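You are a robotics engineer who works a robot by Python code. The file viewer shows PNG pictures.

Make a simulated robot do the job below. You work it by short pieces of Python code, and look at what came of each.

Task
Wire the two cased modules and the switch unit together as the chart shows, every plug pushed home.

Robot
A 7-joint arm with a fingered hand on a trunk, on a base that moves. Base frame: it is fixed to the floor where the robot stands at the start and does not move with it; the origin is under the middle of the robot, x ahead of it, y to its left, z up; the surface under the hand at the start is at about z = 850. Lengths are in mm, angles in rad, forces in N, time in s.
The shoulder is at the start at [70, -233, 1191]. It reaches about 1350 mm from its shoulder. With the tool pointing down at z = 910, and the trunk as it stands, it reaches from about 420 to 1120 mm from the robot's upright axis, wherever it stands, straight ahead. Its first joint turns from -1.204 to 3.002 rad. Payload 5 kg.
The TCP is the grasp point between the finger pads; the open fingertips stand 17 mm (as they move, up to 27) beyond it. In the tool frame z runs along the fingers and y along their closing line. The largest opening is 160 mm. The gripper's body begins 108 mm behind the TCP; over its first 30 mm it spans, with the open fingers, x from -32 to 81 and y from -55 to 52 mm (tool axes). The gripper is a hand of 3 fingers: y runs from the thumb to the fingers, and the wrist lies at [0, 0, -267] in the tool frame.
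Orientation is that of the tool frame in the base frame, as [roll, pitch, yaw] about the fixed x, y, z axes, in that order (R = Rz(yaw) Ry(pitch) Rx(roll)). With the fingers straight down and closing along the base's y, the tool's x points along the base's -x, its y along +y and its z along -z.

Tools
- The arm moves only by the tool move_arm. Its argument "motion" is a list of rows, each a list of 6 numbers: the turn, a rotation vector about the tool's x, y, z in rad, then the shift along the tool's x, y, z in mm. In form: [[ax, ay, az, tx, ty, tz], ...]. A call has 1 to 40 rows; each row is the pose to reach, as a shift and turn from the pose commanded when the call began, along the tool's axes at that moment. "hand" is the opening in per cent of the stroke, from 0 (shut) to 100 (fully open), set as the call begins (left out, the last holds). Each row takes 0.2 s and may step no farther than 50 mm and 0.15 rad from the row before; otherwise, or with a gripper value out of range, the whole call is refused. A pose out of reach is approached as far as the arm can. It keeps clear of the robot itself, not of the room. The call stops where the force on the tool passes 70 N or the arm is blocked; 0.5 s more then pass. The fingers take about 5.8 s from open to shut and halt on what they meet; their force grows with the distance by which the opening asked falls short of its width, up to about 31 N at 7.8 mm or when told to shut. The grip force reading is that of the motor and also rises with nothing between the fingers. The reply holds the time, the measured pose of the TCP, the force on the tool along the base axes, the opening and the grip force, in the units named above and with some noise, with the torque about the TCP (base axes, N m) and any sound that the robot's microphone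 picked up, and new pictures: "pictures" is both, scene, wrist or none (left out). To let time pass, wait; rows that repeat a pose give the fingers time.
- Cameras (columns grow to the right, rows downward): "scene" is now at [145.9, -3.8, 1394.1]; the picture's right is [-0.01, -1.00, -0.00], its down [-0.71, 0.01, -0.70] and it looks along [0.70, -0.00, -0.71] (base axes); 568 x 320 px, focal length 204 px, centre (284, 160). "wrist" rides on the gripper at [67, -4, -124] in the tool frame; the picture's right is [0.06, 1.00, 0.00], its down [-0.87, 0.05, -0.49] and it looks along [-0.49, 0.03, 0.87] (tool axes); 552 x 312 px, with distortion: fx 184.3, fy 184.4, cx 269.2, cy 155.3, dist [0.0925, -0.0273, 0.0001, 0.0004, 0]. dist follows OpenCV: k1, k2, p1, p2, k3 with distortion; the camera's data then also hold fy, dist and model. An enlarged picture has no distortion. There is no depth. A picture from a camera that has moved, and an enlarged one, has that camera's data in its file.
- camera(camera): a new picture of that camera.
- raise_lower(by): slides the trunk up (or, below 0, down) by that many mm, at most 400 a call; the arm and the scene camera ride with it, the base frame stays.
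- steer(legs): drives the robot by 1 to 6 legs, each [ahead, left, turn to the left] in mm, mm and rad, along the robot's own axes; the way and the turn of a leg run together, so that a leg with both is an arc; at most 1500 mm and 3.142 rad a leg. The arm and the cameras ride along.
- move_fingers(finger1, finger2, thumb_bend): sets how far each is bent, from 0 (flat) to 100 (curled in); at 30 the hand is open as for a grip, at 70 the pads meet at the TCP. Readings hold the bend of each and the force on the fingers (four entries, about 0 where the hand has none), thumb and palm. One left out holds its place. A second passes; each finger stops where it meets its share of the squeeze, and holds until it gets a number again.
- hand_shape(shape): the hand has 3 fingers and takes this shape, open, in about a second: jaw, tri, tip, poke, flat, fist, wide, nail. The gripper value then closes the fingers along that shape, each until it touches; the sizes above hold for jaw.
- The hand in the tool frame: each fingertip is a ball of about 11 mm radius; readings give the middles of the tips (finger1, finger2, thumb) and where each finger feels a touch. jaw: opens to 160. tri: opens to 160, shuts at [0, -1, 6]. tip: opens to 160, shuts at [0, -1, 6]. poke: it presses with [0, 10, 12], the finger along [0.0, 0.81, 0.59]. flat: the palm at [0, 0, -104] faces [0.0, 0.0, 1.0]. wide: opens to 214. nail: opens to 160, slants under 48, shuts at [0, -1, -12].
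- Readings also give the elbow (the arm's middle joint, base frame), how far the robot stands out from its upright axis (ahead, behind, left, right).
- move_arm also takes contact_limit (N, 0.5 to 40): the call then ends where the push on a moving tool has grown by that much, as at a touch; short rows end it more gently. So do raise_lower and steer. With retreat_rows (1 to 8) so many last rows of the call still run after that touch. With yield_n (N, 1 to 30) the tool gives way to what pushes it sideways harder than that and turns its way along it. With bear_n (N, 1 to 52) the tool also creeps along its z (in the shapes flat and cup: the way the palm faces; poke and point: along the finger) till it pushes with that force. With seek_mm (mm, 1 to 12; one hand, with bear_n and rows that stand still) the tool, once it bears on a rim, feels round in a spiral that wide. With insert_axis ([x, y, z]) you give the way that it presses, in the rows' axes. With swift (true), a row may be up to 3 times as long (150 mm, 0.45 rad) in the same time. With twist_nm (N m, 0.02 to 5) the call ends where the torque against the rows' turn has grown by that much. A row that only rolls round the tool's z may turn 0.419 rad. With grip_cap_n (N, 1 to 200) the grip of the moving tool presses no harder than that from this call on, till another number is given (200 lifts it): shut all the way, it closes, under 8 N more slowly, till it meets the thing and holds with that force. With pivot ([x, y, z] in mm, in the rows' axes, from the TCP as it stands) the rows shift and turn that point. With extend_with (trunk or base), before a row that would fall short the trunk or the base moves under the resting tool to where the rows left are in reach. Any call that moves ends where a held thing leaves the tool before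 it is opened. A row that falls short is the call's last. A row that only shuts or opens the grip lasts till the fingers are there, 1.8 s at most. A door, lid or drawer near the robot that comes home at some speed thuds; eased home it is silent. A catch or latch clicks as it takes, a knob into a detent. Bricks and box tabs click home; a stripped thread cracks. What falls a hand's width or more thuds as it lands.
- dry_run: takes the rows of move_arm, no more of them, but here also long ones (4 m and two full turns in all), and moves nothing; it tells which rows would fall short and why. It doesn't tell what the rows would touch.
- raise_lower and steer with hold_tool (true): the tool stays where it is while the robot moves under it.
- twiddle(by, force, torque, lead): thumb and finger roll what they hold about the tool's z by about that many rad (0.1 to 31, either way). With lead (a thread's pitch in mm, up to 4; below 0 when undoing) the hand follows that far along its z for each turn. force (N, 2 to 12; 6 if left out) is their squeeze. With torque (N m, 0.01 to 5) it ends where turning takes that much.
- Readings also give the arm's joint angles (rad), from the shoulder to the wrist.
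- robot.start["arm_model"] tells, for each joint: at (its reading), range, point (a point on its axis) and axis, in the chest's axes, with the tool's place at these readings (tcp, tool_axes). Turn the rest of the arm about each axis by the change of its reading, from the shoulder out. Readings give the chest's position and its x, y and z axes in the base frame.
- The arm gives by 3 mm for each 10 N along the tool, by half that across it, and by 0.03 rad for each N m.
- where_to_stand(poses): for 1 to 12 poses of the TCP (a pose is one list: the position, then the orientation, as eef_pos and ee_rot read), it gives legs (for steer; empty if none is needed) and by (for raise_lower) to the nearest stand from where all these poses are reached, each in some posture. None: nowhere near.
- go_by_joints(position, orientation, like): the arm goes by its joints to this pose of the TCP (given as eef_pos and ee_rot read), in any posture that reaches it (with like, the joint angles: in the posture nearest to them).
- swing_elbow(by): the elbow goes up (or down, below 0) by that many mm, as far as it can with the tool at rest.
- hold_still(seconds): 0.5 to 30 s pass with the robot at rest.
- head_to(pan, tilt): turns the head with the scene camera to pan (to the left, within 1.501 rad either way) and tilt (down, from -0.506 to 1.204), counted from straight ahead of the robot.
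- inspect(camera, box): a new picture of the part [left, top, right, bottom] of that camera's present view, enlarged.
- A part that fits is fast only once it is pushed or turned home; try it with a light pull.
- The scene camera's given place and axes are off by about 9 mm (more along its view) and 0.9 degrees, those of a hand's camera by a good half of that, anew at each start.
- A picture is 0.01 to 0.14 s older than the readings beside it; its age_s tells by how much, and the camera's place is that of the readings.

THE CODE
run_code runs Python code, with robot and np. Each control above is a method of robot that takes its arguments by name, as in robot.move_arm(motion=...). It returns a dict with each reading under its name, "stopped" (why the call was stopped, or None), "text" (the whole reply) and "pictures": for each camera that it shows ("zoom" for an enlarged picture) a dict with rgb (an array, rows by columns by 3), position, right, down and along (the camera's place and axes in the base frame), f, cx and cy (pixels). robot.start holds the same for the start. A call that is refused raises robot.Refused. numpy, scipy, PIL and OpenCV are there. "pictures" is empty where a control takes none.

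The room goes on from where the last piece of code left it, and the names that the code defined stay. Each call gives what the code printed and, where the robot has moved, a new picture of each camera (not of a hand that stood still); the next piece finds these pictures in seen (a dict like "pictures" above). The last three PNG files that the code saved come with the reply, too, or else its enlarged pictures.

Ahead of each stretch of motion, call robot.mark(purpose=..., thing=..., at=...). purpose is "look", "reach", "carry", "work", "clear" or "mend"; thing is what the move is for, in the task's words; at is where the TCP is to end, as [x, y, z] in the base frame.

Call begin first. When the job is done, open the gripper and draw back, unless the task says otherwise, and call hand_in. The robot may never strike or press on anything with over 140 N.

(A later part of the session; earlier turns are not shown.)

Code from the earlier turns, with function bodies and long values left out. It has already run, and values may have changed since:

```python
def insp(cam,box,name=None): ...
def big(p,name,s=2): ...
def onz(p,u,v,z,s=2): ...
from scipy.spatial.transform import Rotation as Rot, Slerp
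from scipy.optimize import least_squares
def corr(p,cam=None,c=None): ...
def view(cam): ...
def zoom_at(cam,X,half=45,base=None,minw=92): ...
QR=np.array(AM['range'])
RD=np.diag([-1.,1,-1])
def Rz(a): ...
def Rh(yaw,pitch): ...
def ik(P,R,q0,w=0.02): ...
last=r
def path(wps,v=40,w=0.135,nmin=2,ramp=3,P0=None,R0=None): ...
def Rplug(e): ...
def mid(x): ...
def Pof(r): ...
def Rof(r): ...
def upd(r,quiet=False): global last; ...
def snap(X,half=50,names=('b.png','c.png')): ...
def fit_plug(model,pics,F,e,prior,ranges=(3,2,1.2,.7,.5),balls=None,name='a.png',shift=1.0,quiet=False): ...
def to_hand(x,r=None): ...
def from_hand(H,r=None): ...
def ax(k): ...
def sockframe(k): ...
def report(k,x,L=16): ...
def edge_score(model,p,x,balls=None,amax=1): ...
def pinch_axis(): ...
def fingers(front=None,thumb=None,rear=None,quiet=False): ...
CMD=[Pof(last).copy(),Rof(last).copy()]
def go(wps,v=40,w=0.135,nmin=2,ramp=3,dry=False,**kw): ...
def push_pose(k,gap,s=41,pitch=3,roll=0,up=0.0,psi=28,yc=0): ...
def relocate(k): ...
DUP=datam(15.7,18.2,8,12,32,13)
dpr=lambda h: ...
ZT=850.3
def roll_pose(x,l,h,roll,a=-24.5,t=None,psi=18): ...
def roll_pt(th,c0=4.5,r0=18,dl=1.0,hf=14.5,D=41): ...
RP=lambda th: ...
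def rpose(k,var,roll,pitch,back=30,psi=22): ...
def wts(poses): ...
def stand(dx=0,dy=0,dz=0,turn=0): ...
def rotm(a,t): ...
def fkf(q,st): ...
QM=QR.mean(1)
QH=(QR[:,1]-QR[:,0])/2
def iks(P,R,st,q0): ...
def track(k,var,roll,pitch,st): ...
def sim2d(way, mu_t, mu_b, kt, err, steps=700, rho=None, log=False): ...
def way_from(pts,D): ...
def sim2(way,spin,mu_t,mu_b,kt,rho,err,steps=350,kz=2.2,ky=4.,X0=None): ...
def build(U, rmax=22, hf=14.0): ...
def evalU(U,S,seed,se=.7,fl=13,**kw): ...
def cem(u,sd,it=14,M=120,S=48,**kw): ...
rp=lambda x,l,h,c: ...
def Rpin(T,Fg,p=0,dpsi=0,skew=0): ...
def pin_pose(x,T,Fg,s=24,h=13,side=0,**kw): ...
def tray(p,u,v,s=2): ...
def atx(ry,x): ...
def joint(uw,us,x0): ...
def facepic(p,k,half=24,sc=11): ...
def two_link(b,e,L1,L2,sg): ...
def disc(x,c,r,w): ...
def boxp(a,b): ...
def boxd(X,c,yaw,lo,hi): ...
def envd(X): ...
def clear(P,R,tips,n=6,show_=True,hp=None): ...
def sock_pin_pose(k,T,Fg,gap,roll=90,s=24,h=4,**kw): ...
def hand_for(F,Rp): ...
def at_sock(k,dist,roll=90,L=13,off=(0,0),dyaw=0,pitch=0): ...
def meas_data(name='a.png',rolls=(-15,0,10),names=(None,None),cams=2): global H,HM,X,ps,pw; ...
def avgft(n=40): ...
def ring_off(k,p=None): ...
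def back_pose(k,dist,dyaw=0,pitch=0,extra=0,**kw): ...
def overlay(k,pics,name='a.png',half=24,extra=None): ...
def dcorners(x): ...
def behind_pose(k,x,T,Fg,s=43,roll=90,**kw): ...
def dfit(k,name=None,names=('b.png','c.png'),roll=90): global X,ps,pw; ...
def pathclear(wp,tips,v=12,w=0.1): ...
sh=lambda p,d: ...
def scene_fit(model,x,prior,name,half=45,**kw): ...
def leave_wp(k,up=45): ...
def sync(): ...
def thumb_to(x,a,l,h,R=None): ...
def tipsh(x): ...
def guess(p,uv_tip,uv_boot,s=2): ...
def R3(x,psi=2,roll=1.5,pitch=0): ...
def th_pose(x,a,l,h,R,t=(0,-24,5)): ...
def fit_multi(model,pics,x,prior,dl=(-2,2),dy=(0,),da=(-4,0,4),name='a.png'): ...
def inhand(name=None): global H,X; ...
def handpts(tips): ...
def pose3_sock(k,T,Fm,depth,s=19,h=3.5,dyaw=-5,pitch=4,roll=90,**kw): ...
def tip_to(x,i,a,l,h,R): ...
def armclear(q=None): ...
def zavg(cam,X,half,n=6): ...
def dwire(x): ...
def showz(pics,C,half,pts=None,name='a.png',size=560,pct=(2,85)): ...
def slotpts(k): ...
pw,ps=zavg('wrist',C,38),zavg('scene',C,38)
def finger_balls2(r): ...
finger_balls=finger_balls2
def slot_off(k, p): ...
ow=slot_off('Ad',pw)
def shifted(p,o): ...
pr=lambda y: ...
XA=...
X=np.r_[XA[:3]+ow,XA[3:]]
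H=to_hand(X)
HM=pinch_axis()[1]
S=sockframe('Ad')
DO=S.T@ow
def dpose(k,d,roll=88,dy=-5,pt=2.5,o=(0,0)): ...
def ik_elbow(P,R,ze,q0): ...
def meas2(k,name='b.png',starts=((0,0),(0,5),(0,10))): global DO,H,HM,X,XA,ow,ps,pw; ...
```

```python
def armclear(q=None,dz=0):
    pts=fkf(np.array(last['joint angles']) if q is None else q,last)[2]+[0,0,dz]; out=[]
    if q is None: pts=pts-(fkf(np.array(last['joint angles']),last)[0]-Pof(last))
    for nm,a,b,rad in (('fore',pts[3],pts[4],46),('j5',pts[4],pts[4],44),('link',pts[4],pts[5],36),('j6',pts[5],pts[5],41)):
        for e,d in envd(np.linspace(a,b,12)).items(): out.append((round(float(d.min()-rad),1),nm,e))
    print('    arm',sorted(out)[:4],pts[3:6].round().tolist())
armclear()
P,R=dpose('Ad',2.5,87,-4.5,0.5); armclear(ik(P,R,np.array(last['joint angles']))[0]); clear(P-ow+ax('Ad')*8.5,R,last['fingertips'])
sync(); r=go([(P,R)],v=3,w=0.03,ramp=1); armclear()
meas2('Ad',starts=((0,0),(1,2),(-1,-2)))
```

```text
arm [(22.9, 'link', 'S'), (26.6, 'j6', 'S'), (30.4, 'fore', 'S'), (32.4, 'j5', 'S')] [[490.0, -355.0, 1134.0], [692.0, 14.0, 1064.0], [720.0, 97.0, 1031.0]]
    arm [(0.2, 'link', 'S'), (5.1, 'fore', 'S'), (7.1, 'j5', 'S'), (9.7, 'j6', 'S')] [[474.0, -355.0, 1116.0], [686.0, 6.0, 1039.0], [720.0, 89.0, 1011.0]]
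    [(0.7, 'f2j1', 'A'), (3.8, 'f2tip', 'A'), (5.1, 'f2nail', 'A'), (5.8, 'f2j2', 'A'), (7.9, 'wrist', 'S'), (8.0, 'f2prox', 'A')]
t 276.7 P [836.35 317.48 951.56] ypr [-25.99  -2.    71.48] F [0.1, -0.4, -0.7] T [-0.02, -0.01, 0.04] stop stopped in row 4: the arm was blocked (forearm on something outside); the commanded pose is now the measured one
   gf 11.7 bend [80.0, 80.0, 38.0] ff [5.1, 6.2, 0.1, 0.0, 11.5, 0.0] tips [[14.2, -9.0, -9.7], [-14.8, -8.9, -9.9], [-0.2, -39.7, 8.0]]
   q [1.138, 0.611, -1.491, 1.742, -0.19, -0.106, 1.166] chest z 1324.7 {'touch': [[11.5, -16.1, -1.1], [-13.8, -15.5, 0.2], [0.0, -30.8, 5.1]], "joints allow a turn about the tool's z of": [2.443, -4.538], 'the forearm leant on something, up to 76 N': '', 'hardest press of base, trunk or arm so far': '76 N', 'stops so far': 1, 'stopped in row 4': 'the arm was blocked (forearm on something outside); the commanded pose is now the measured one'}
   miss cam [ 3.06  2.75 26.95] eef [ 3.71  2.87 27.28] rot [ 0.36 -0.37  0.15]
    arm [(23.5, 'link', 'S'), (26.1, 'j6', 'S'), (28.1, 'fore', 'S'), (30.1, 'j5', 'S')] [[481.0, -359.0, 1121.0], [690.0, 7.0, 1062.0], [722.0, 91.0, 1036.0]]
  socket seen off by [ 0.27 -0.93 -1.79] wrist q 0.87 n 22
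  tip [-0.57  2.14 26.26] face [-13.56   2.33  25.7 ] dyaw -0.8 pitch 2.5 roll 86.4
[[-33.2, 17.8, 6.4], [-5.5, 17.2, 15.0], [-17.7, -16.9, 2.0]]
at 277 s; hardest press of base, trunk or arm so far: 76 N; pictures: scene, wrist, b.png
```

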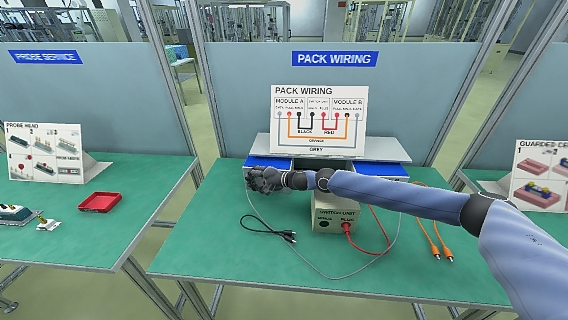

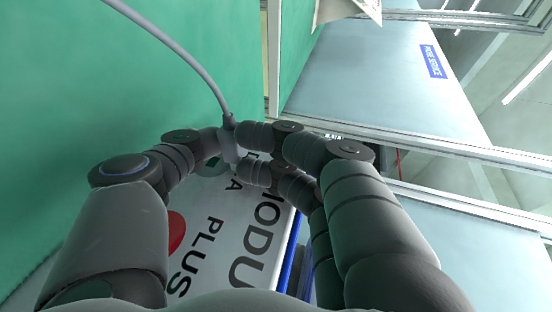

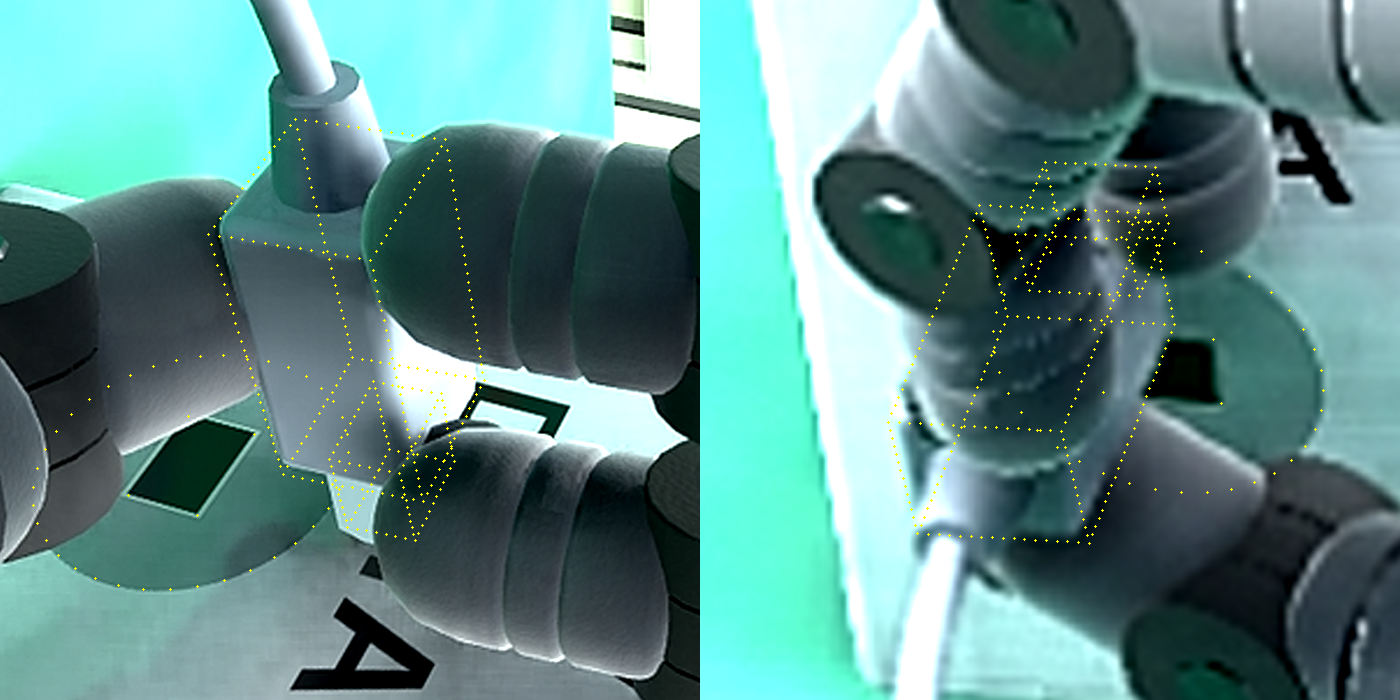

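```python
relocate('Sm')
P,R=dpose('Ad',6,81,-2.5,1.5,o=(0,1)); armclear(ik(P,R,np.array(last['joint angles']))[0])
sync(); robot.mark(purpose='mend',thing='second grey plug: forearm away from the switch unit',at=[float(v) for v in P])
r=go([(CMD[0]-ax('Ad')*4+[0,0,-8],Slerp([0,1],Rot.from_matrix([CMD[1],R]))(.7).as_matrix()),(P,R)],v=6,w=0.04,ramp=1); armclear()
meas2('Ad',starts=((0,0),(1,2),(-1,-2)))
```

```text
Sm q 1.00 moved [ 0.1  -0.02  0.  ]
    arm [(29.0, 'link', 'S'), (33.0, 'fore', 'S'), (35.0, 'j5', 'S'), (35.3, 'j6', 'S')] [[484.0, -348.0, 1130.0], [686.0, 22.0, 1067.0], [714.0, 105.0, 1034.0]]
t 278.3 P [833.1  319.92 927.68] ypr [-27.46  -2.71  66.29] F [0.8, -0.4, 0.2] T [0.0, -0.02, 0.0] stop None
   gf 11.3 bend [80.0, 80.0, 38.0] ff [5.1, 6.3, 0.0, 0.0, 11.5, 0.0] tips [[14.2, -9.0, -9.7], [-14.8, -8.9, -9.9], [-0.2, -39.7, 8.0]]
   q [1.152, 0.593, -1.504, 1.751, -0.26, -0.192, 1.19] chest z 1324.8 {'touch': [[11.7, -15.7, -0.8], [-14.5, -15.6, 0.2], [-0.6, -31.1, 5.6]], "joints allow a turn about the tool's z of": [2.443, -4.712], 'hardest press of base, trunk or arm so far': '76 N', 'stops so far': 1}
   miss cam [1.41 0.7  1.27] eef [-0.38 -0.01  1.49] rot [ 0.16 -0.15  0.19]
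    arm [(28.5, 'link', 'S'), (32.2, 'fore', 'S'), (34.2, 'j5', 'S'), (35.3, 'j6', 'S')] [[490.0, -351.0, 1123.0], [689.0, 21.0, 1066.0], [716.0, 105.0, 1034.0]]
  socket seen off by [ 0.78 -1.15 -0.38] wrist q 0.89 n 37
  tip [-5.54  0.75  0.57] face [-18.53   1.39   0.36] dyaw -2.8 pitch 0.9 roll 83.1
[[-33.0, 17.7, 5.5], [-5.2, 17.7, 13.9], [-17.1, -17.0, 2.1]]
at 278 s; hardest press of base, trunk or arm so far: 76 N; pictures: scene, wrist, b.png
```

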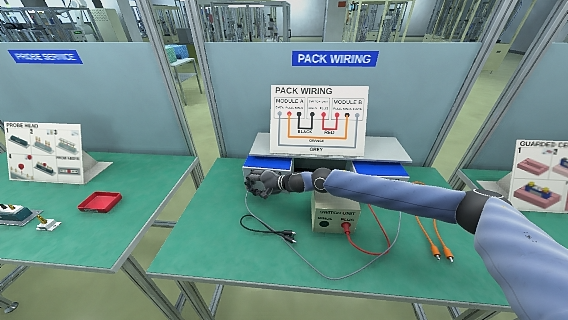

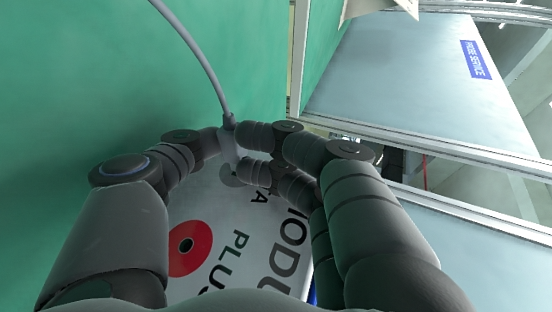

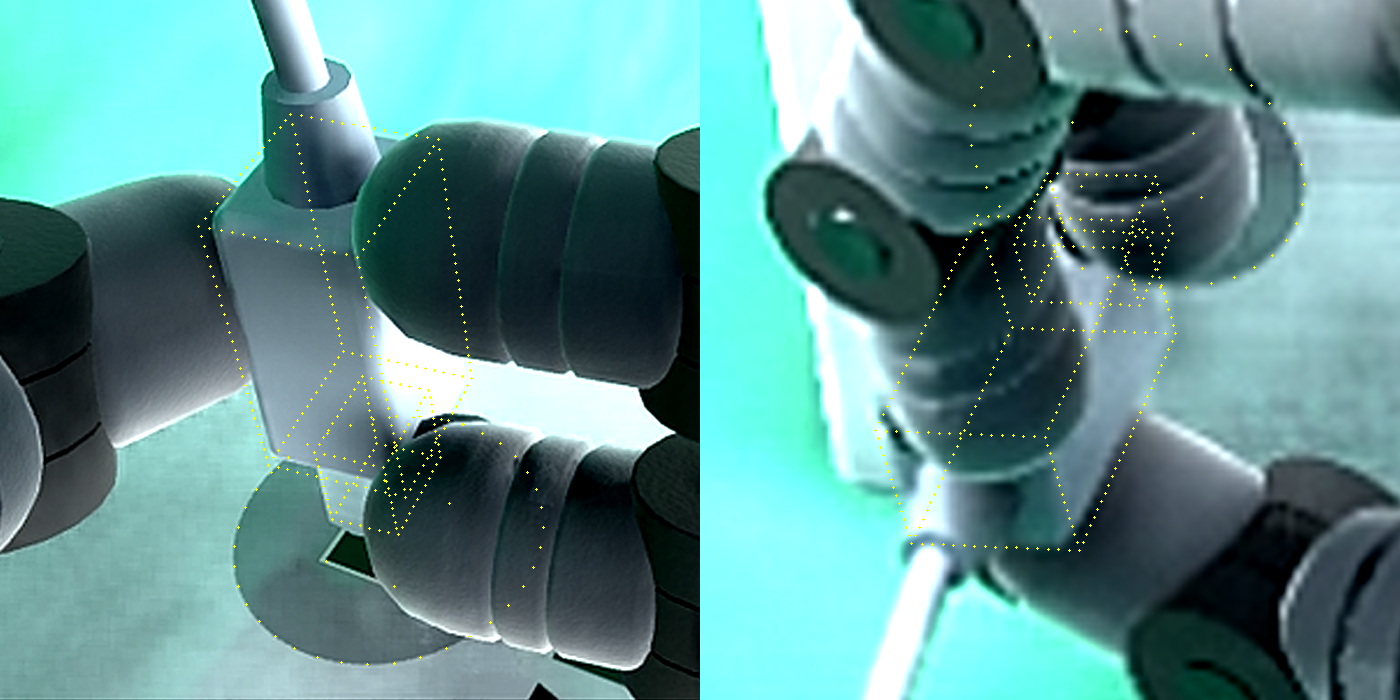

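```python
r=fingers(thumb=61.5)
meas2('Ad',starts=((0,0),(0,6),(0,12),(0,18)))
```

```text
t 279.2 P [833.08 319.79 927.79] ypr [-27.47  -2.69  66.25] F [0.9, 0.2, 0.3] T [-0.02, 0.04, 0.0] stop None
   gf 0.0 bend [80.0, 80.0, 38.0] ff [0.1, 0.0, 0.1, 0.0, 0.1, 0.0] tips [[15.5, -9.9, -10.2], [-14.0, -10.4, -10.0], [0.0, -47.3, 5.8]]
   q [1.152, 0.593, -1.506, 1.751, -0.26, -0.192, 1.19] chest z 1324.8 {'mean force': [0.07, 0.05, -0.14], 'hardest press of base, trunk or arm so far': '76 N', 'stops so far': 1}
  socket seen off by [ 0.9  -1.38 -0.5 ] wrist q 0.88 n 31
  tip [-7.41 -2.22 -2.75] face [-20.37  -1.34  -3.19] dyaw -3.9 pitch 2.0 roll 89.6
[[-32.4, 21.9, 1.6], [-4.0, 21.7, 9.5], [-17.1, -18.6, 6.4]]
at 279 s; hardest press of base, trunk or arm so far: 76 N; pictures: scene, wrist, b.png
```

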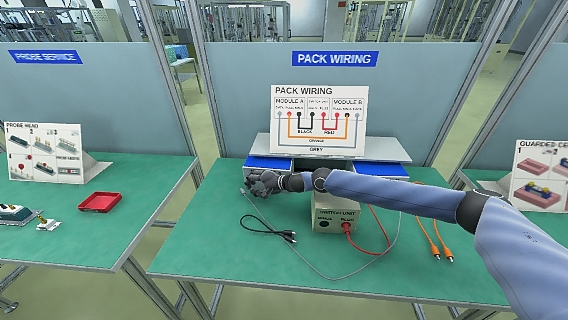

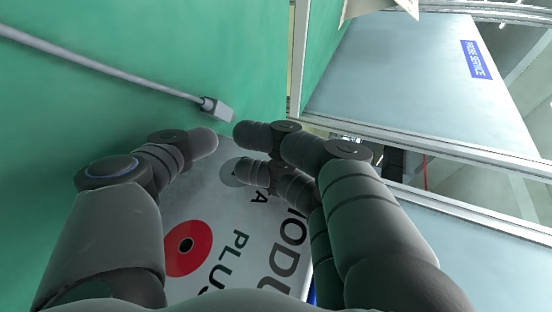

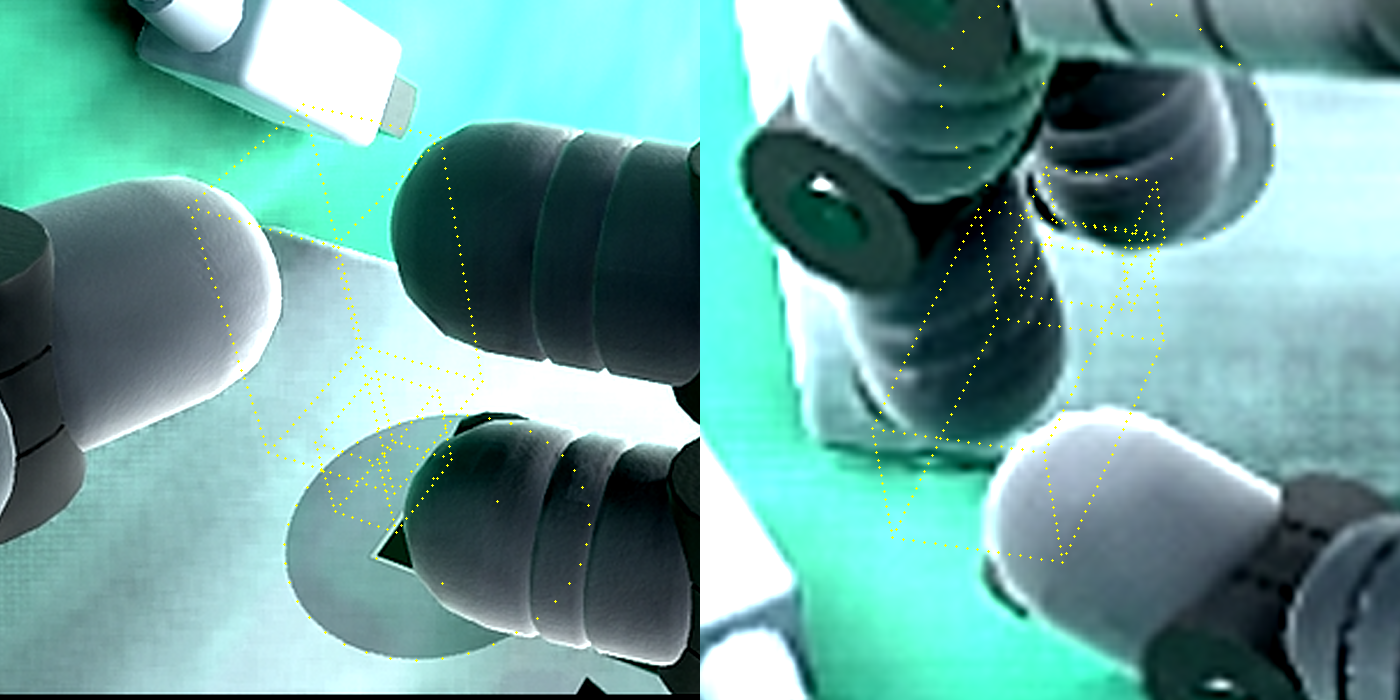

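```python
ps=insp('scene',[215,165,320,250]); ps['cam']='scene'; big(ps,'c.png')
pv=view('wrist'); a_=onz(corr(pv),234,117,ZT+12,1); b_=onz(corr(pv),200,101,ZT+9,1); print(a_,b_)
G1=fit_multi(DUP,snap((a_+b_)/2,45,('b.png',None)),guess(pv,(234,117),(200,101),1)*[1,1,1,1,0,0],dpr(18.2),da=(-10,-5,0,5,10),dl=(-4,0,4),dy=(-8,0,8))
```

```text
[868.24 371.35 862.3 ] [819.86 339.09 859.3 ]
plug F [859.47 363.17 859.17] ypr [31.23  0.46  0.03] sd [0.57 0.44 0.46 0.25 0.4  0.48] shift [-0.41  0.24] cost 7.4
at 279 s; hardest press of base, trunk or arm so far: 76 N; pictures: c.png, b.png, a.png
```

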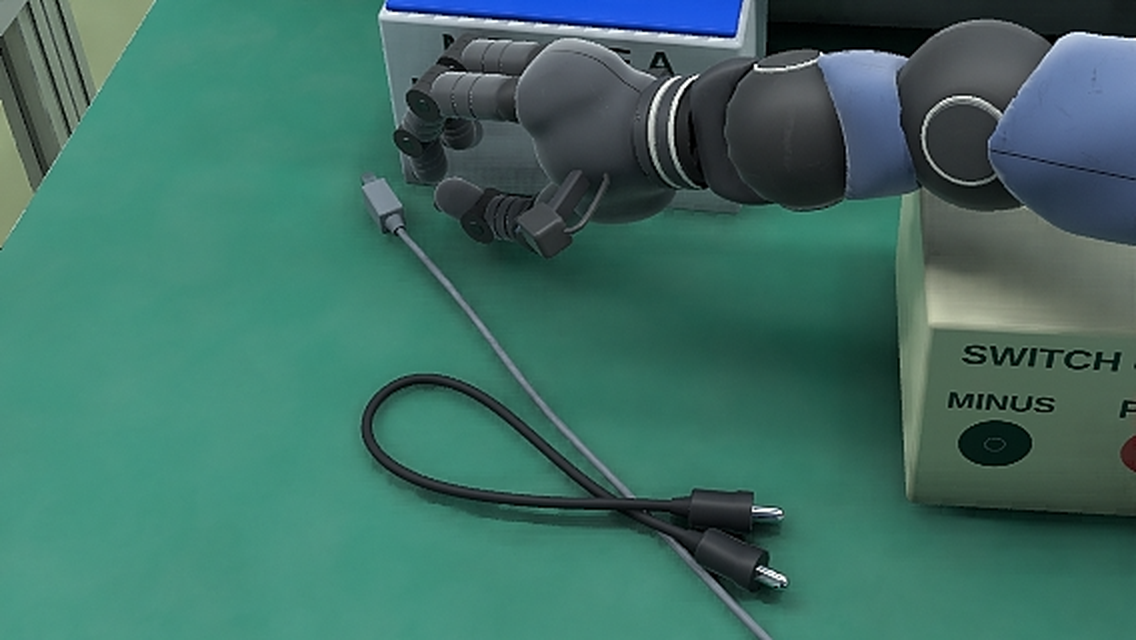

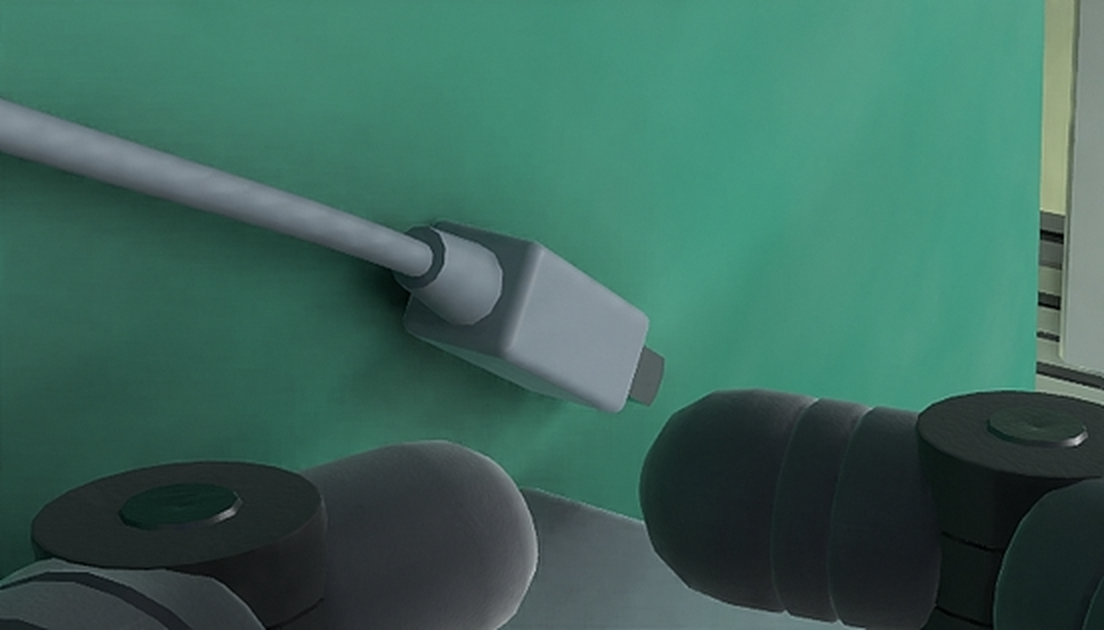

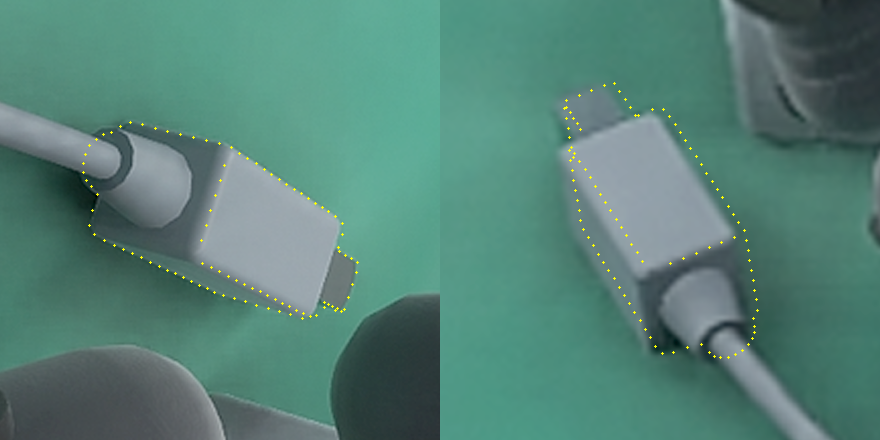

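```python
G1=np.r_[858.6,364.2,859.4,31.3,0,0]
def armc(q):
    pts=fkf(q,last)[2]; out=[]
    for nm,a,b,rad in (('fore',pts[3],pts[4],65),('link',pts[4],pts[5],52)):
        for e,d in envd(np.linspace(a,b,16)).items(): out.append((round(float(d.min()-rad)),nm,e))
    return sorted(out)[:3],pts[3:6].round().tolist()
def best_ik(P,R):
    res=[iks(P,R,last,np.array([1.6,0.3,-1.9,1.9,-.5,0,q7])) for q7 in (-2.5,-1,1,2.5)]; res=[s for s in res if s[3]<0.05] or res; return max(res,key=lambda s:s[1]-s[3])
for VAR,T,Fg,Fo,Fopen in (('b',[0,0,-2.3],[-15,30,7.5],[15,30,6],[-15,37,6]),('a',[0,-31,5],[15,0,-2],[-15,0,-2],[15,0,-2])):
  for p in (45,52,60):
    for dp in (0,):
        kw=dict(p=p,dpsi=dp); tips=[Fo,Fg,T] if VAR=='b' else [Fg,Fo,T]; to=[Fo,Fopen,T] if VAR=='b' else [Fg,Fo,[0,-38,5]]
        print(VAR,kw); P,R=pin_pose(G1,T,Fg,s=24,h=13.5,side=1.5 if VAR=='b' else 2,**kw); clear(P,R,to,7); s=best_ik(P,R); print('     ',s[0],'m %.2f j%d e %.2f'%s[1:],armc(s[0]))
        P,R=pose3_sock('Ad',T,Fg,6.5,s=24,h=4.5,dyaw=0,pitch=0,**kw); clear(P,R,tips,7); s=best_ik(P,R); print('     ',s[0],'m %.2f j%d e %.2f'%s[1:],armc(s[0]))
VAR='a'
```

```text
b {'p': 45, 'dpsi': 0}
    [(0.0, 'thj1', 'bench'), (1.9, 'thj2', 'bench'), (2.1, 'thnail', 'bench'), (2.8, 'thtip', 'bench'), (6.1, 'thprox', 'bench'), (6.3, 'f2nail', 'bench'), (6.4, 'f1j1', 'A')]
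      [ 0.66  0.12 -1.02  1.69  0.1  -1.41  1.65] m 0.52 j2 e 0.00 ([(-22, 'fore', 'bench'), (67, 'fore', 'S'), (104, 'link', 'bench')], [[399.0, -99.0, 893.0], [593.0, 263.0, 1007.0], [636.0, 338.0, 1043.0]])
    [(-2.9, 'f1nail', 'A'), (0.2, 'f1tip', 'A'), (6.2, 'f1j1', 'A'), (13.7, 'f2j2', 'bench'), (14.1, 'f2j1', 'bench'), (16.1, 'f2prox', 'bench'), (16.5, 'thnail', 'A')]
      [ 1.25  0.53 -1.85  1.84  0.3  -0.68 -2.31] m 0.67 j4 e 0.00 ([(-34, 'fore', 'S'), (-21, 'link', 'S'), (87, 'fore', 'bench')], [[512.0, -319.0, 1155.0], [606.0, 67.0, 1002.0], [632.0, 157.0, 997.0]])
b {'p': 52, 'dpsi': 0}
    [(-3.0, 'thj2', 'bench'), (-1.9, 'thj1', 'bench'), (1.3, 'thprox', 'bench'), (2.6, 'thtip', 'bench'), (2.8, 'thnail', 'bench'), (6.9, 'f2nail', 'bench'), (8.0, 'f2tip', 'bench')]
      [ 0.7   0.18 -1.16  1.71  0.31 -1.3   1.62] m 0.58 j2 e 0.00 ([(-9, 'fore', 'bench'), (68, 'fore', 'S'), (78, 'link', 'bench')], [[409.0, -130.0, 906.0], [571.0, 256.0, 980.0], [619.0, 327.0, 1020.0]])
    [(-1.2, 'f1nail', 'A'), (2.3, 'f1tip', 'A'), (11.2, 'f1j1', 'A'), (13.7, 'f2j2', 'bench'), (14.1, 'f2j1', 'bench'), (16.0, 'thnail', 'A'), (16.1, 'f2prox', 'bench')]
      [ 1.26  0.49 -1.89  1.85  0.39 -0.85 -2.31] m 0.66 j4 e 0.00 ([(-17, 'fore', 'S'), (4, 'link', 'S'), (80, 'fore', 'bench')], [[523.0, -297.0, 1155.0], [592.0, 92.0, 996.0], [615.0, 183.0, 997.0]])
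b {'p': 60, 'dpsi': 0}
    [(-8.4, 'thj2', 'bench'), (-3.9, 'thj1', 'bench'), (-3.9, 'thprox', 'bench'), (2.6, 'thtip', 'bench'), (3.9, 'thnail', 'bench'), (7.6, 'f2nail', 'bench'), (7.9, 'f2tip', 'bench')]
      [ 0.77  0.23 -1.33  1.72  0.5  -1.19  1.66] m 0.64 j2 e 0.00 ([(16, 'fore', 'bench'), (48, 'link', 'bench'), (65, 'fore', 'S')], [[431.0, -160.0, 932.0], [553.0, 247.0, 950.0], [602.0, 317.0, 991.0]])
    [(1.3, 'f1nail', 'A'), (5.1, 'f1tip', 'A'), (13.7, 'f2j2', 'bench'), (14.1, 'f2j1', 'bench'), (15.7, 'thnail', 'A'), (16.1, 'f2prox', 'bench'), (16.7, 'f2nail', 'A')]
      [ 1.29  0.42 -1.95  1.85  0.51 -1.04 -2.31] m 0.61 j3 e 0.00 ([(-1, 'fore', 'S'), (36, 'link', 'S'), (74, 'fore', 'bench')], [[541.0, -263.0, 1163.0], [579.0, 123.0, 989.0], [599.0, 215.0, 997.0]])
a {'p': 45, 'dpsi': 0}
    [(-2.0, 'thnail', 'bench'), (0.5, 'f1nail', 'bench'), (1.6, 'thtip', 'bench'), (3.9, 'f1tip', 'bench'), (7.9, 'thnail', 'A'), (8.9, 'thj1', 'bench'), (11.1, 'f1j1', 'bench')]
      [ 1.36  0.2  -1.68  1.64 -0.94 -0.92  1.13] m 0.52 j5 e 0.01 ([(117, 'fore', 'S'), (155, 'link', 'bench'), (169, 'link', 'A')], [[584.0, -142.0, 1202.0], [666.0, 271.0, 1139.0], [654.0, 317.0, 1058.0]])
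    [(-3.4, 'f2j1', 'A'), (2.1, 'thj2', 'bench'), (3.6, 'f2tip', 'A'), (4.3, 'f2nail', 'A'), (5.6, 'thprox', 'bench'), (8.4, 'f2j2', 'A'), (11.7, 'f2prox', 'A')]
      [ 0.91  0.56 -1.46  1.82  0.27 -0.56  1.44] m 0.70 j4 e 0.00 ([(-27, 'fore', 'S'), (-15, 'link', 'S'), (43, 'fore', 'bench')], [[433.0, -331.0, 1024.0], [592.0, 59.0, 958.0], [634.0, 142.0, 969.0]])
a {'p': 52, 'dpsi': 0}
    [(-1.7, 'thnail', 'bench'), (0.8, 'f1nail', 'bench'), (1.0, 'thtip', 'bench'), (3.6, 'f1tip', 'bench'), (6.2, 'thj1', 'bench'), (7.3, 'thnail', 'A'), (11.1, 'f1j1', 'bench')]
      [ 1.04  0.28 -1.38  1.71 -0.59 -1.16  0.52] m 0.68 j2 e 0.00 ([(20, 'fore', 'S'), (133, 'link', 'bench'), (135, 'fore', 'bench')], [[516.0, -187.0, 1051.0], [642.0, 220.0, 1073.0], [635.0, 306.0, 1035.0]])
    [(1.2, 'f2j1', 'A'), (2.1, 'thj2', 'bench'), (5.6, 'thprox', 'bench'), (6.1, 'f2tip', 'A'), (6.5, 'f2nail', 'A'), (15.8, 'f1j1', 'A'), (16.3, 'f2j2', 'A')]
      [ 0.91  0.52 -1.51  1.83  0.42 -0.7   1.37] m 0.68 j4 e 0.00 ([(2, 'fore', 'S'), (16, 'link', 'S'), (32, 'fore', 'bench')], [[440.0, -312.0, 1017.0], [572.0, 87.0, 947.0], [615.0, 168.0, 969.0]])
a {'p': 60, 'dpsi': 0}
    [(-1.0, 'thnail', 'bench'), (0.5, 'thtip', 'bench'), (1.4, 'f1nail', 'bench'), (3.1, 'thj1', 'bench'), (3.5, 'f1tip', 'bench'), (6.7, 'thnail', 'A'), (7.5, 'cam', 'bench')]
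      [ 1.09  0.33 -1.58  1.75 -0.1  -1.14  0.29] m 0.73 j2 e 0.00 ([(7, 'fore', 'S'), (103, 'link', 'S'), (104, 'link', 'bench')], [[520.0, -212.0, 1072.0], [609.0, 202.0, 1022.0], [617.0, 294.0, 1006.0]])
    [(2.1, 'thj2', 'bench'), (5.6, 'thprox', 'bench'), (7.1, 'f2j1', 'A'), (9.3, 'f2tip', 'A'), (9.4, 'f2nail', 'A'), (16.3, 'thj1', 'bench'), (17.3, 'thnail', 'A')]
      [ 1.    0.46 -1.68  1.82  0.67 -0.88  1.34] m 0.69 j4 e 0.00 ([(21, 'fore', 'bench'), (22, 'fore', 'S'), (34, 'link', 'bench')], [[475.0, -282.0, 1042.0], [555.0, 123.0, 936.0], [598.0, 200.0, 969.0]])
at 279 s; hardest press of base, trunk or arm so far: 76 N; pictures: none, as the robot has not moved
```

```python
def ikstep(P,R,q,st):
    for _ in range(6):
        p,Rq,pts,axs=fkf(q,st); e=np.r_[(P-p)/1000,Rot.from_matrix(R@Rq.T).as_rotvec()]; J=np.vstack([np.cross(axs,p-pts).T/1000,axs.T]); free=np.ones(7,bool)
        for _2 in range(3):
            dq=np.zeros(7); Jf=J[:,free]; dq[free]=Jf.T@np.linalg.solve(Jf@Jf.T+1e-6*np.eye(6),e); bad=((q+dq<QR[:,0])|(q+dq>QR[:,1]))&free
            if not bad.any(): break
            free&=~bad
        q=np.clip(q+dq,QR[:,0],QR[:,1])
    p,Rq,pts,_=fkf(q,st); return q,pts,np.linalg.norm(p-P)+100*Rot.from_matrix(R@Rq.T).magnitude()
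def armd(pts):
    out=[]
    for nm,a,b,rad in (('fore',pts[3],pts[4],65),('link',pts[4],pts[5],52)):
        X_=np.linspace(a,b,16)
        for e,d in envd(X_).items(): out.append((round(float(d.min()-rad)),nm,e))
    return min(out)
def simarm(wp,st=None,q=None,start=None,quiet=False):
    st=st or last; q=np.array(last['joint angles']) if q is None else q; P0,R0=start or fkf(q,st)[:2]; worst=(999,); mm=(9,0); em=0
    for P,R in path(wp,40,0.135,2,1,P0=P0,R0=R0):
        q,pts,e=ikstep(P,R,q,st); worst=min(worst,armd(pts)); m=QH-abs(q-QM); mm=min(mm,(round(float(m.min()),2),int(m.argmin()+1))); em=max(em,e)
    if not quiet: print('    sim q',q.round(2),'worst',worst,'end',armd(pts),'margin',mm,'err %.1f'%em,'elbow',pts[3].round(),'j5',pts[4].round())
    return q
VAR='b'; FF=1
TB,FB,FO=[0,-3,0.5],[-15,27,7.5],[15,20,6]
for p,dp in ((45,0),(49,0),(49,-4),(49,4),(53,-4)):
    kw=dict(p=p,dpsi=dp); print(kw); clear(*pin_pose(G1,TB,FB,s=24,h=13.5,side=1.5,**kw),[FO,[-15,33,6],TB],7); clear(*pose3_sock('Ad',TB,FB,6.5,s=24,h=4.5,dyaw=-3,pitch=0,**kw),[FO,FB,TB],7)
KW=dict(p=49,dpsi=-3)
Pg,Rg_=pin_pose(G1,TB,FB,s=24,h=13.5,side=1.5,**KW); Pi,Ri=pose3_sock('Ad',TB,FB,6.5,s=24,h=4.5,dyaw=-3,pitch=0,**KW)
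print(Rot.from_matrix(Rg_@RD).as_euler('ZYX',degrees=True))
for b in ((0,0,0),(-150,0,0),(-100,150,0),(-150,200,0),(-50,250,0),(-150,0,120),(-100,200,120)):
    st=stand(*b); print(b)
    q=simarm([(np.array([770,310,960.]),Rh(-10,0))],quiet=True)
    q=simarm([(np.array([720,330,980.]),Rh(60,0)),(np.array([720,340,980.]),Rh(150,0)),(np.array([770,345,950.]),Rz(31)@Rpin(TB,FB,p=15,dpsi=-20)),(Pg+[-10,0,30],Rg_),(Pg,Rg_)],st,q)
    q=simarm([(Pg+[-15,-10,30],Rg_),(Pi-[20,0,0],Ri),(Pi,Ri)],st,q)
    q=simarm([push_pose('Ad',6,s=45,pitch=25,roll=40,psi=5),push_pose('Ad',0,s=41,pitch=10)],st,q)
```

```text
{'p': 45, 'dpsi': 0}
    [(1.4, 'thnail', 'bench'), (1.7, 'thj1', 'bench'), (2.9, 'thtip', 'bench'), (5.0, 'f2nail', 'bench'), (7.5, 'f2tip', 'bench'), (8.0, 'thj2', 'bench'), (8.6, 'f1j1', 'A')]
    [(0.2, 'f1nail', 'A'), (3.2, 'f1tip', 'A'), (8.1, 'f1j1', 'A'), (8.2, 'f2j2', 'bench'), (10.4, 'f2prox', 'bench'), (11.9, 'f2j1', 'bench'), (16.3, 'thnail', 'A')]
{'p': 49, 'dpsi': 0}
    [(0.5, 'thj1', 'bench'), (1.8, 'thnail', 'bench'), (2.7, 'thtip', 'bench'), (4.9, 'thj2', 'bench'), (5.3, 'f2nail', 'bench'), (7.4, 'f2tip', 'bench'), (9.3, 'thprox', 'bench')]
    [(1.0, 'f1nail', 'A'), (4.3, 'f1tip', 'A'), (8.2, 'f2j2', 'bench'), (10.4, 'f2prox', 'bench'), (10.8, 'f1j1', 'A'), (11.9, 'f2j1', 'bench'), (16.0, 'thnail', 'A')]
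{'p': 49, 'dpsi': -4}
    [(2.3, 'thj1', 'bench'), (2.3, 'thnail', 'bench'), (3.7, 'thtip', 'bench'), (3.9, 'f2nail', 'bench'), (6.3, 'f2tip', 'bench'), (8.3, 'f1j1', 'A'), (8.4, 'thj2', 'bench')]
    [(0.9, 'f1nail', 'A'), (4.2, 'f1tip', 'A'), (7.9, 'f2j2', 'bench'), (9.5, 'f2prox', 'bench'), (11.2, 'f1j1', 'A'), (11.9, 'f2j1', 'bench'), (15.3, 'thnail', 'A')]
{'p': 49, 'dpsi': 4}
    [(-1.3, 'thj1', 'bench'), (1.3, 'thnail', 'bench'), (1.4, 'thj2', 'bench'), (1.8, 'thtip', 'bench'), (5.7, 'thprox', 'bench'), (6.7, 'f2nail', 'bench'), (8.5, 'f2tip', 'bench')]
    [(1.3, 'f1nail', 'A'), (4.4, 'f1tip', 'A'), (8.7, 'f2j2', 'bench'), (10.5, 'f1j1', 'A'), (11.5, 'f2prox', 'bench'), (12.1, 'f2j1', 'bench'), (16.7, 'f2nail', 'A')]
{'p': 53, 'dpsi': -4}
    [(1.3, 'thj1', 'bench'), (2.8, 'thnail', 'bench'), (3.6, 'thtip', 'bench'), (4.2, 'f2nail', 'bench'), (5.6, 'thj2', 'bench'), (6.1, 'f2tip', 'bench'), (10.0, 'thprox', 'bench')]
    [(1.8, 'f1nail', 'A'), (5.3, 'f1tip', 'A'), (7.9, 'f2j2', 'bench'), (9.5, 'f2prox', 'bench'), (11.9, 'f2j1', 'bench'), (13.9, 'f1j1', 'A'), (15.2, 'thnail', 'A')]
[-118.47   39.16   33.  ]
(0, 0, 0)
    sim q [ 1.88 -0.15 -2.46  1.71 -0.58 -0.67 -2.21] worst (137, 'link', 'bench') end (137, 'link', 'bench') margin (0.04, 5) err 0.0 elbow [ 575.   41. 1465.] j5 [ 618.  303. 1132.]
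    sim q [ 1.56  0.3  -2.4   1.82  0.73 -0.92 -2.03] worst (-28, 'fore', 'S') end (-28, 'fore', 'S') margin (0.12, 3) err 0.0 elbow [ 583. -208. 1291.] j5 [599.  83. 982.]
    sim q [ 1.85 -0.04 -2.18  1.41 -1.01  0.2  -1.04] worst (-18, 'fore', 'S') end (135, 'link', 'shelf') margin (0.2, 3) err 0.0 elbow [ 584.  -12. 1459.] j5 [ 739.  331. 1260.]
(-150, 0, 0)
    sim q [ 1.83 -0.17 -2.56  1.36 -0.4  -0.42 -2.37] worst (137, 'link', 'bench') end (137, 'link', 'bench') margin (0.0, 3) err 0.0 elbow [ 430.   51. 1433.] j5 [ 598.  292. 1124.]
    sim q [ 1.5   0.3  -2.23  1.5   0.44 -0.67 -1.84] worst (1, 'fore', 'S') end (1, 'fore', 'S') margin (0.02, 3) err 0.0 elbow [ 431. -206. 1265.] j5 [578.  91. 997.]
    sim q [ 1.74 -0.18 -2.26  0.85 -1.04  0.42 -1.37] worst (6, 'fore', 'S') end (135, 'link', 'shelf') margin (0.22, 2) err 0.0 elbow [ 434.   66. 1391.] j5 [ 724.  344. 1250.]
(-100, 150, 0)
    sim q [ 1.85  0.13 -2.51  1.65 -0.33 -0.6  -2.59] worst (137, 'link', 'bench') end (137, 'link', 'bench') margin (0.04, 5) err 0.0 elbow [ 487.   32. 1447.] j5 [ 614.  282. 1127.]
    sim q [ 1.47  0.59 -2.2   1.7   0.54 -0.57 -2.05] worst (10, 'fore', 'S') end (10, 'fore', 'S') margin (0.07, 3) err 0.0 elbow [ 418. -202. 1254.] j5 [568.  93. 987.]
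    sim q [ 1.84  0.12 -2.25  1.29 -0.97  0.25 -1.29] worst (9, 'fore', 'S') end (135, 'link', 'shelf') margin (0.32, 3) err 0.0 elbow [ 488.   48. 1449.] j5 [ 735.  337. 1258.]
(-150, 200, 0)
    sim q [ 1.84  0.18 -2.56  1.57 -0.24 -0.5  -2.67] worst (137, 'link', 'bench') end (137, 'link', 'bench') margin (0.01, 3) err 0.0 elbow [ 434.   56. 1443.] j5 [ 606.  279. 1123.]
    sim q [ 1.47  0.62 -2.18  1.6   0.49 -0.44 -1.99] worst (21, 'fore', 'S') end (21, 'fore', 'S') margin (0.01, 3) err 0.0 elbow [ 359. -167. 1256.] j5 [558. 100. 991.]
    sim q [ 1.82  0.12 -2.31  1.16 -0.93  0.33 -1.39] worst (21, 'fore', 'S') end (135, 'link', 'shelf') margin (0.25, 3) err 0.0 elbow [ 439.   93. 1441.] j5 [ 730.  342. 1254.]
(-50, 250, 0)
    sim q [ 1.78  0.44 -2.37  1.83 -0.31 -0.71 -2.88] worst (137, 'link', 'bench') end (137, 'link', 'bench') margin (0.04, 5) err 0.0 elbow [ 504.  -29. 1405.] j5 [ 622.  265. 1121.]
    sim q [ 1.38  0.82 -2.09  1.83  0.53 -0.46 -2.2 ] worst (21, 'fore', 'S') end (21, 'fore', 'S') margin (0.14, 7) err 0.0 elbow [ 385. -203. 1228.] j5 [558.  99. 982.]
    sim q [ 1.83  0.34 -2.17  1.51 -1.03  0.11 -1.34] worst (17, 'fore', 'S') end (135, 'link', 'shelf') margin (0.4, 3) err 0.0 elbow [ 516.   25. 1445.] j5 [ 747.  333. 1262.]
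(-150, 0, 120)
    sim q [ 1.62 -0.17 -2.56  1.21 -0.35 -0.48 -2.5 ] worst (137, 'link', 'bench') end (137, 'link', 'bench') margin (0.01, 3) err 0.0 elbow [ 441.   48. 1438.] j5 [ 603.  287. 1125.]
    sim q [ 1.31  0.26 -2.21  1.31  0.55 -0.58 -1.95] worst (9, 'fore', 'S') end (9, 'fore', 'S') margin (0.02, 3) err 0.0 elbow [ 415. -180. 1279.] j5 [569.  94. 992.]
    sim q [ 1.55 -0.21 -2.23  0.68 -1.03  0.31 -1.46] worst (10, 'fore', 'S') end (135, 'link', 'shelf') margin (0.19, 2) err 0.0 elbow [ 432.   83. 1408.] j5 [ 733.  343. 1256.]
(-100, 200, 120)
    sim q [ 1.67  0.19 -2.56  1.55 -0.16 -0.64 -2.76] worst (137, 'link', 'bench') end (137, 'link', 'bench') margin (0.01, 3) err 0.0 elbow [ 496.   52. 1467.] j5 [ 618.  273. 1124.]
    sim q [ 1.3   0.59 -2.21  1.53  0.66 -0.43 -2.11] worst (23, 'fore', 'S') end (23, 'fore', 'S') margin (0.01, 3) err 0.0 elbow [ 399. -151. 1292.] j5 [556. 100. 987.]
    sim q [ 1.69  0.16 -2.28  1.25 -0.89  0.15 -1.36] worst (20, 'fore', 'S') end (135, 'link', 'shelf') margin (0.28, 3) err 0.0 elbow [ 497.   71. 1488.] j5 [ 744.  334. 1261.]
at 279 s; hardest press of base, trunk or arm so far: 76 N; pictures: none, as the robot has not moved
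```

```python
robot.mark(purpose='mend',thing='second grey plug: stand so that the forearm clears the switch unit',at=[float(v) for v in Pof(last)+[-120,200,0]])
r=upd(robot.steer(legs=[[-120,200,0]])); sync(); print(r['robot x, y, heading'])
for k in ('Ad','Ap','Am','Sm','Bm'):
    try: relocate(k)
    except Exception as e: print(k,e)
```

```text
t 281.6 P [708.66 523.76 926.98] ypr [-27.47  -2.68  66.21] F [-0.5, 0.1, 0.6] T [0.03, 0.03, -0.03] stop None
   gf 0.1 bend [80.0, 80.0, 38.0] ff [0.0, 0.0, 0.0, 0.0, 0.1, 0.0] tips [[15.5, -9.9, -10.2], [-14.6, -8.9, -10.8], [0.0, -47.3, 5.8]]
   q [1.152, 0.593, -1.506, 1.751, -0.26, -0.194, 1.19] chest z 1324.5 {'hardest press of base, trunk or arm so far': '76 N', 'stops so far': 1}
[-151.6, 371.9, -0.0]
Ad q 0.97 moved [0.24 0.4  0.  ]
Ap q 0.95 moved [0.44 0.27 0.  ]
Am q 0.17 moved [19.42  1.04  0.  ]
Sm q 0.24 moved [ 10.38 -17.1    0.  ]
Bm q 1.00 moved [0.34 0.33 0.  ]
at 282 s; hardest press of base, trunk or arm so far: 76 N; pictures: scene, wrist, 1099_zoom.png, 1101_zoom.png, 1103_zoom.png
```

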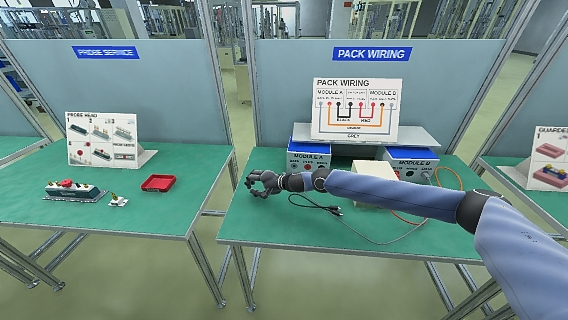

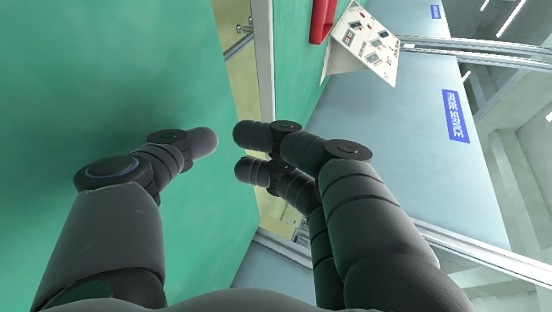

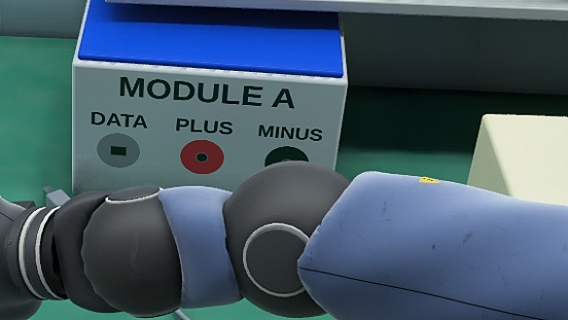

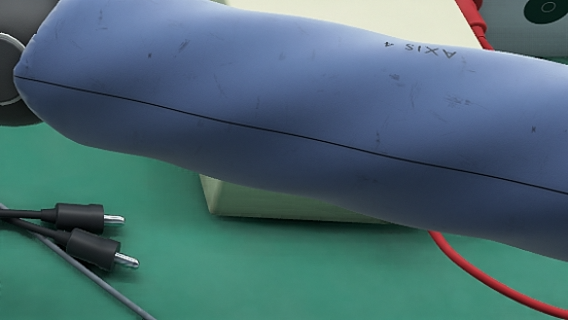

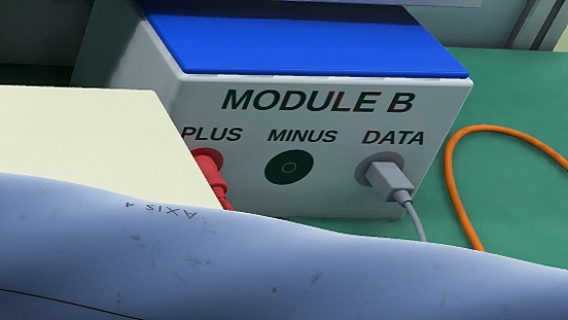

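```python
def swing_spin(R0,R1,sign,ts):
    z0,z1=R0[:,2],R1[:,2]; a=np.cross(z0,z1); ang=np.arctan2(np.linalg.norm(a),z0@z1); a=a/(np.linalg.norm(a)+1e-9)
    D=(Rot.from_rotvec(a*ang).as_matrix()@R0).T@R1; sp=np.degrees(np.arctan2(D[1,0],D[0,0]))
    if sp*sign<0: sp+=360*sign
    print('   swing %.0f spin %.0f'%(np.degrees(ang),sp)); return [Rot.from_rotvec(a*ang*t).as_matrix()@R0@Rz(sp*t) for t in ts]
KW=dict(p=53,dpsi=-4); FO=[15,17,6]
Pg,Rg_=pin_pose(G1,TB,FB,s=24.5,h=13.5,side=1.5,**KW); Ph=Pg+Rz(G1[3])@np.array([-28,0,30])
Rs=swing_spin(CMD[1],Rg_,-1,(.25,.5,.75))
wp=[(np.array([725,490,965.]),Rs[0]),(np.array([750,440,975.]),Rs[1]),(np.array([780,390,950.]),Rs[2]),(Ph,Rg_)]
pathclear(wp,[[15,27,6],[-15,27,6],[0,-29,5]],v=40); q=simarm(wp); q=simarm([(Pg,Rg_)],q=q)
Pi,Ri=pose3_sock('Ad',TB,FB,6.5,s=24.5,h=4.5,dyaw=-3,pitch=0,**KW); q=simarm([(Pg+[-15,-10,30],Rg_),(Pi-[20,0,0],Ri),(Pi,Ri)],q=q); clear(Pi,Ri,[FO,FB,TB])
assert go(wp,dry=True,w=0.145)
robot.mark(purpose='mend',thing='second grey plug: grip it again from behind',at=[float(v) for v in Pg])
r=go(wp,w=0.145,hand=20); print(r['elbow']); armclear()
pw,ps=snap(mid(G1),60); G1=fit_multi(DUP,[pw,ps],G1,dpr(18.2)); tipsh(G1); clear(Pof(r),Rof(r),r['fingertips']);
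```

```text
swing 40 spin -275
   min clearance (17.7, 'thnail', 'bench') at 49 of 50 end (17.7, 'thnail', 'bench')
    sim q [ 1.89  0.26 -2.55  1.75 -0.2  -0.66 -2.69] worst (112, 'fore', 'S') end (154, 'link', 'bench') margin (0.01, 3) err 0.0 elbow [ 448.   14. 1467.] j5 [ 581.  252. 1140.]
    sim q [ 1.83  0.22 -2.55  1.65 -0.18 -0.63 -2.69] worst (124, 'link', 'bench') end (124, 'link', 'bench') margin (0.01, 3) err 0.0 elbow [ 460.   35. 1437.] j5 [ 603.  266. 1110.]
    sim q [ 1.48  0.63 -2.21  1.68  0.53 -0.58 -2.01] worst (31, 'fore', 'S') end (31, 'fore', 'S') margin (0.02, 3) err 0.0 elbow [ 385. -171. 1258.] j5 [554. 111. 988.]
    [(2.6, 'f1nail', 'A'), (6.0, 'f1tip', 'A'), (7.9, 'f2j2', 'bench'), (9.5, 'f2prox', 'bench'), (11.9, 'f2j1', 'bench'), (14.0, 'f1j1', 'A')]
36 every row is in reach
t 289.8 P [806.49 348.86 898.31] ypr [-117.94   42.92   34.74] F [0.1, -1.0, 1.2] T [0.0, 0.0, 0.0] stop None
   gf 0.0 bend [62.0, 62.0, 62.0] ff [0.0, 0.0, 0.1, 0.0, 0.0, 0.0] tips [[14.8, 27.3, 6.1], [-15.2, 26.6, 6.0], [0.6, -27.9, 4.7]]
   q [1.806, 0.375, -2.37, 1.761, -0.29, -0.688, -2.831] chest z 1324.6 {"joints allow a turn about the tool's z of": [6.283, -0.349], 'hardest press of base, trunk or arm so far': '76 N', 'stops so far': 1}
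   miss cam [ 0.54 -2.02  2.01] eef [ 0.96 -1.28  0.99] rot [-0.05  0.08  0.03]
[442.0, -44.7, 1423.2]
    arm [(166.9, 'j6', 'bench'), (171.9, 'link', 'bench'), (202.1, 'fore', 'S'), (204.1, 'j5', 'S')] [[446.0, -48.0, 1418.0], [583.0, 243.0, 1138.0], [601.0, 289.0, 1058.0]]
plug F [856.98 363.93 859.84] ypr [31.37  1.4  -1.33] sd [0.43 0.09 0.55 0.31 0.64 0.51] shift [-1.14 -0.31] cost 9.1
[[-34.6, -7.0, 65.8], [-53.6, -17.5, 45.2], [-49.3, 37.9, 33.9]]
    [(20.8, 'thnail', 'bench'), (23.1, 'thtip', 'bench'), (25.2, 'thj1', 'bench'), (28.8, 'f1nail', 'A'), (29.0, 'f1tip', 'A'), (29.1, 'f1j1', 'A')]
at 290 s; hardest press of base, trunk or arm so far: 76 N; pictures: scene, wrist, b.png, c.png, a.png
```

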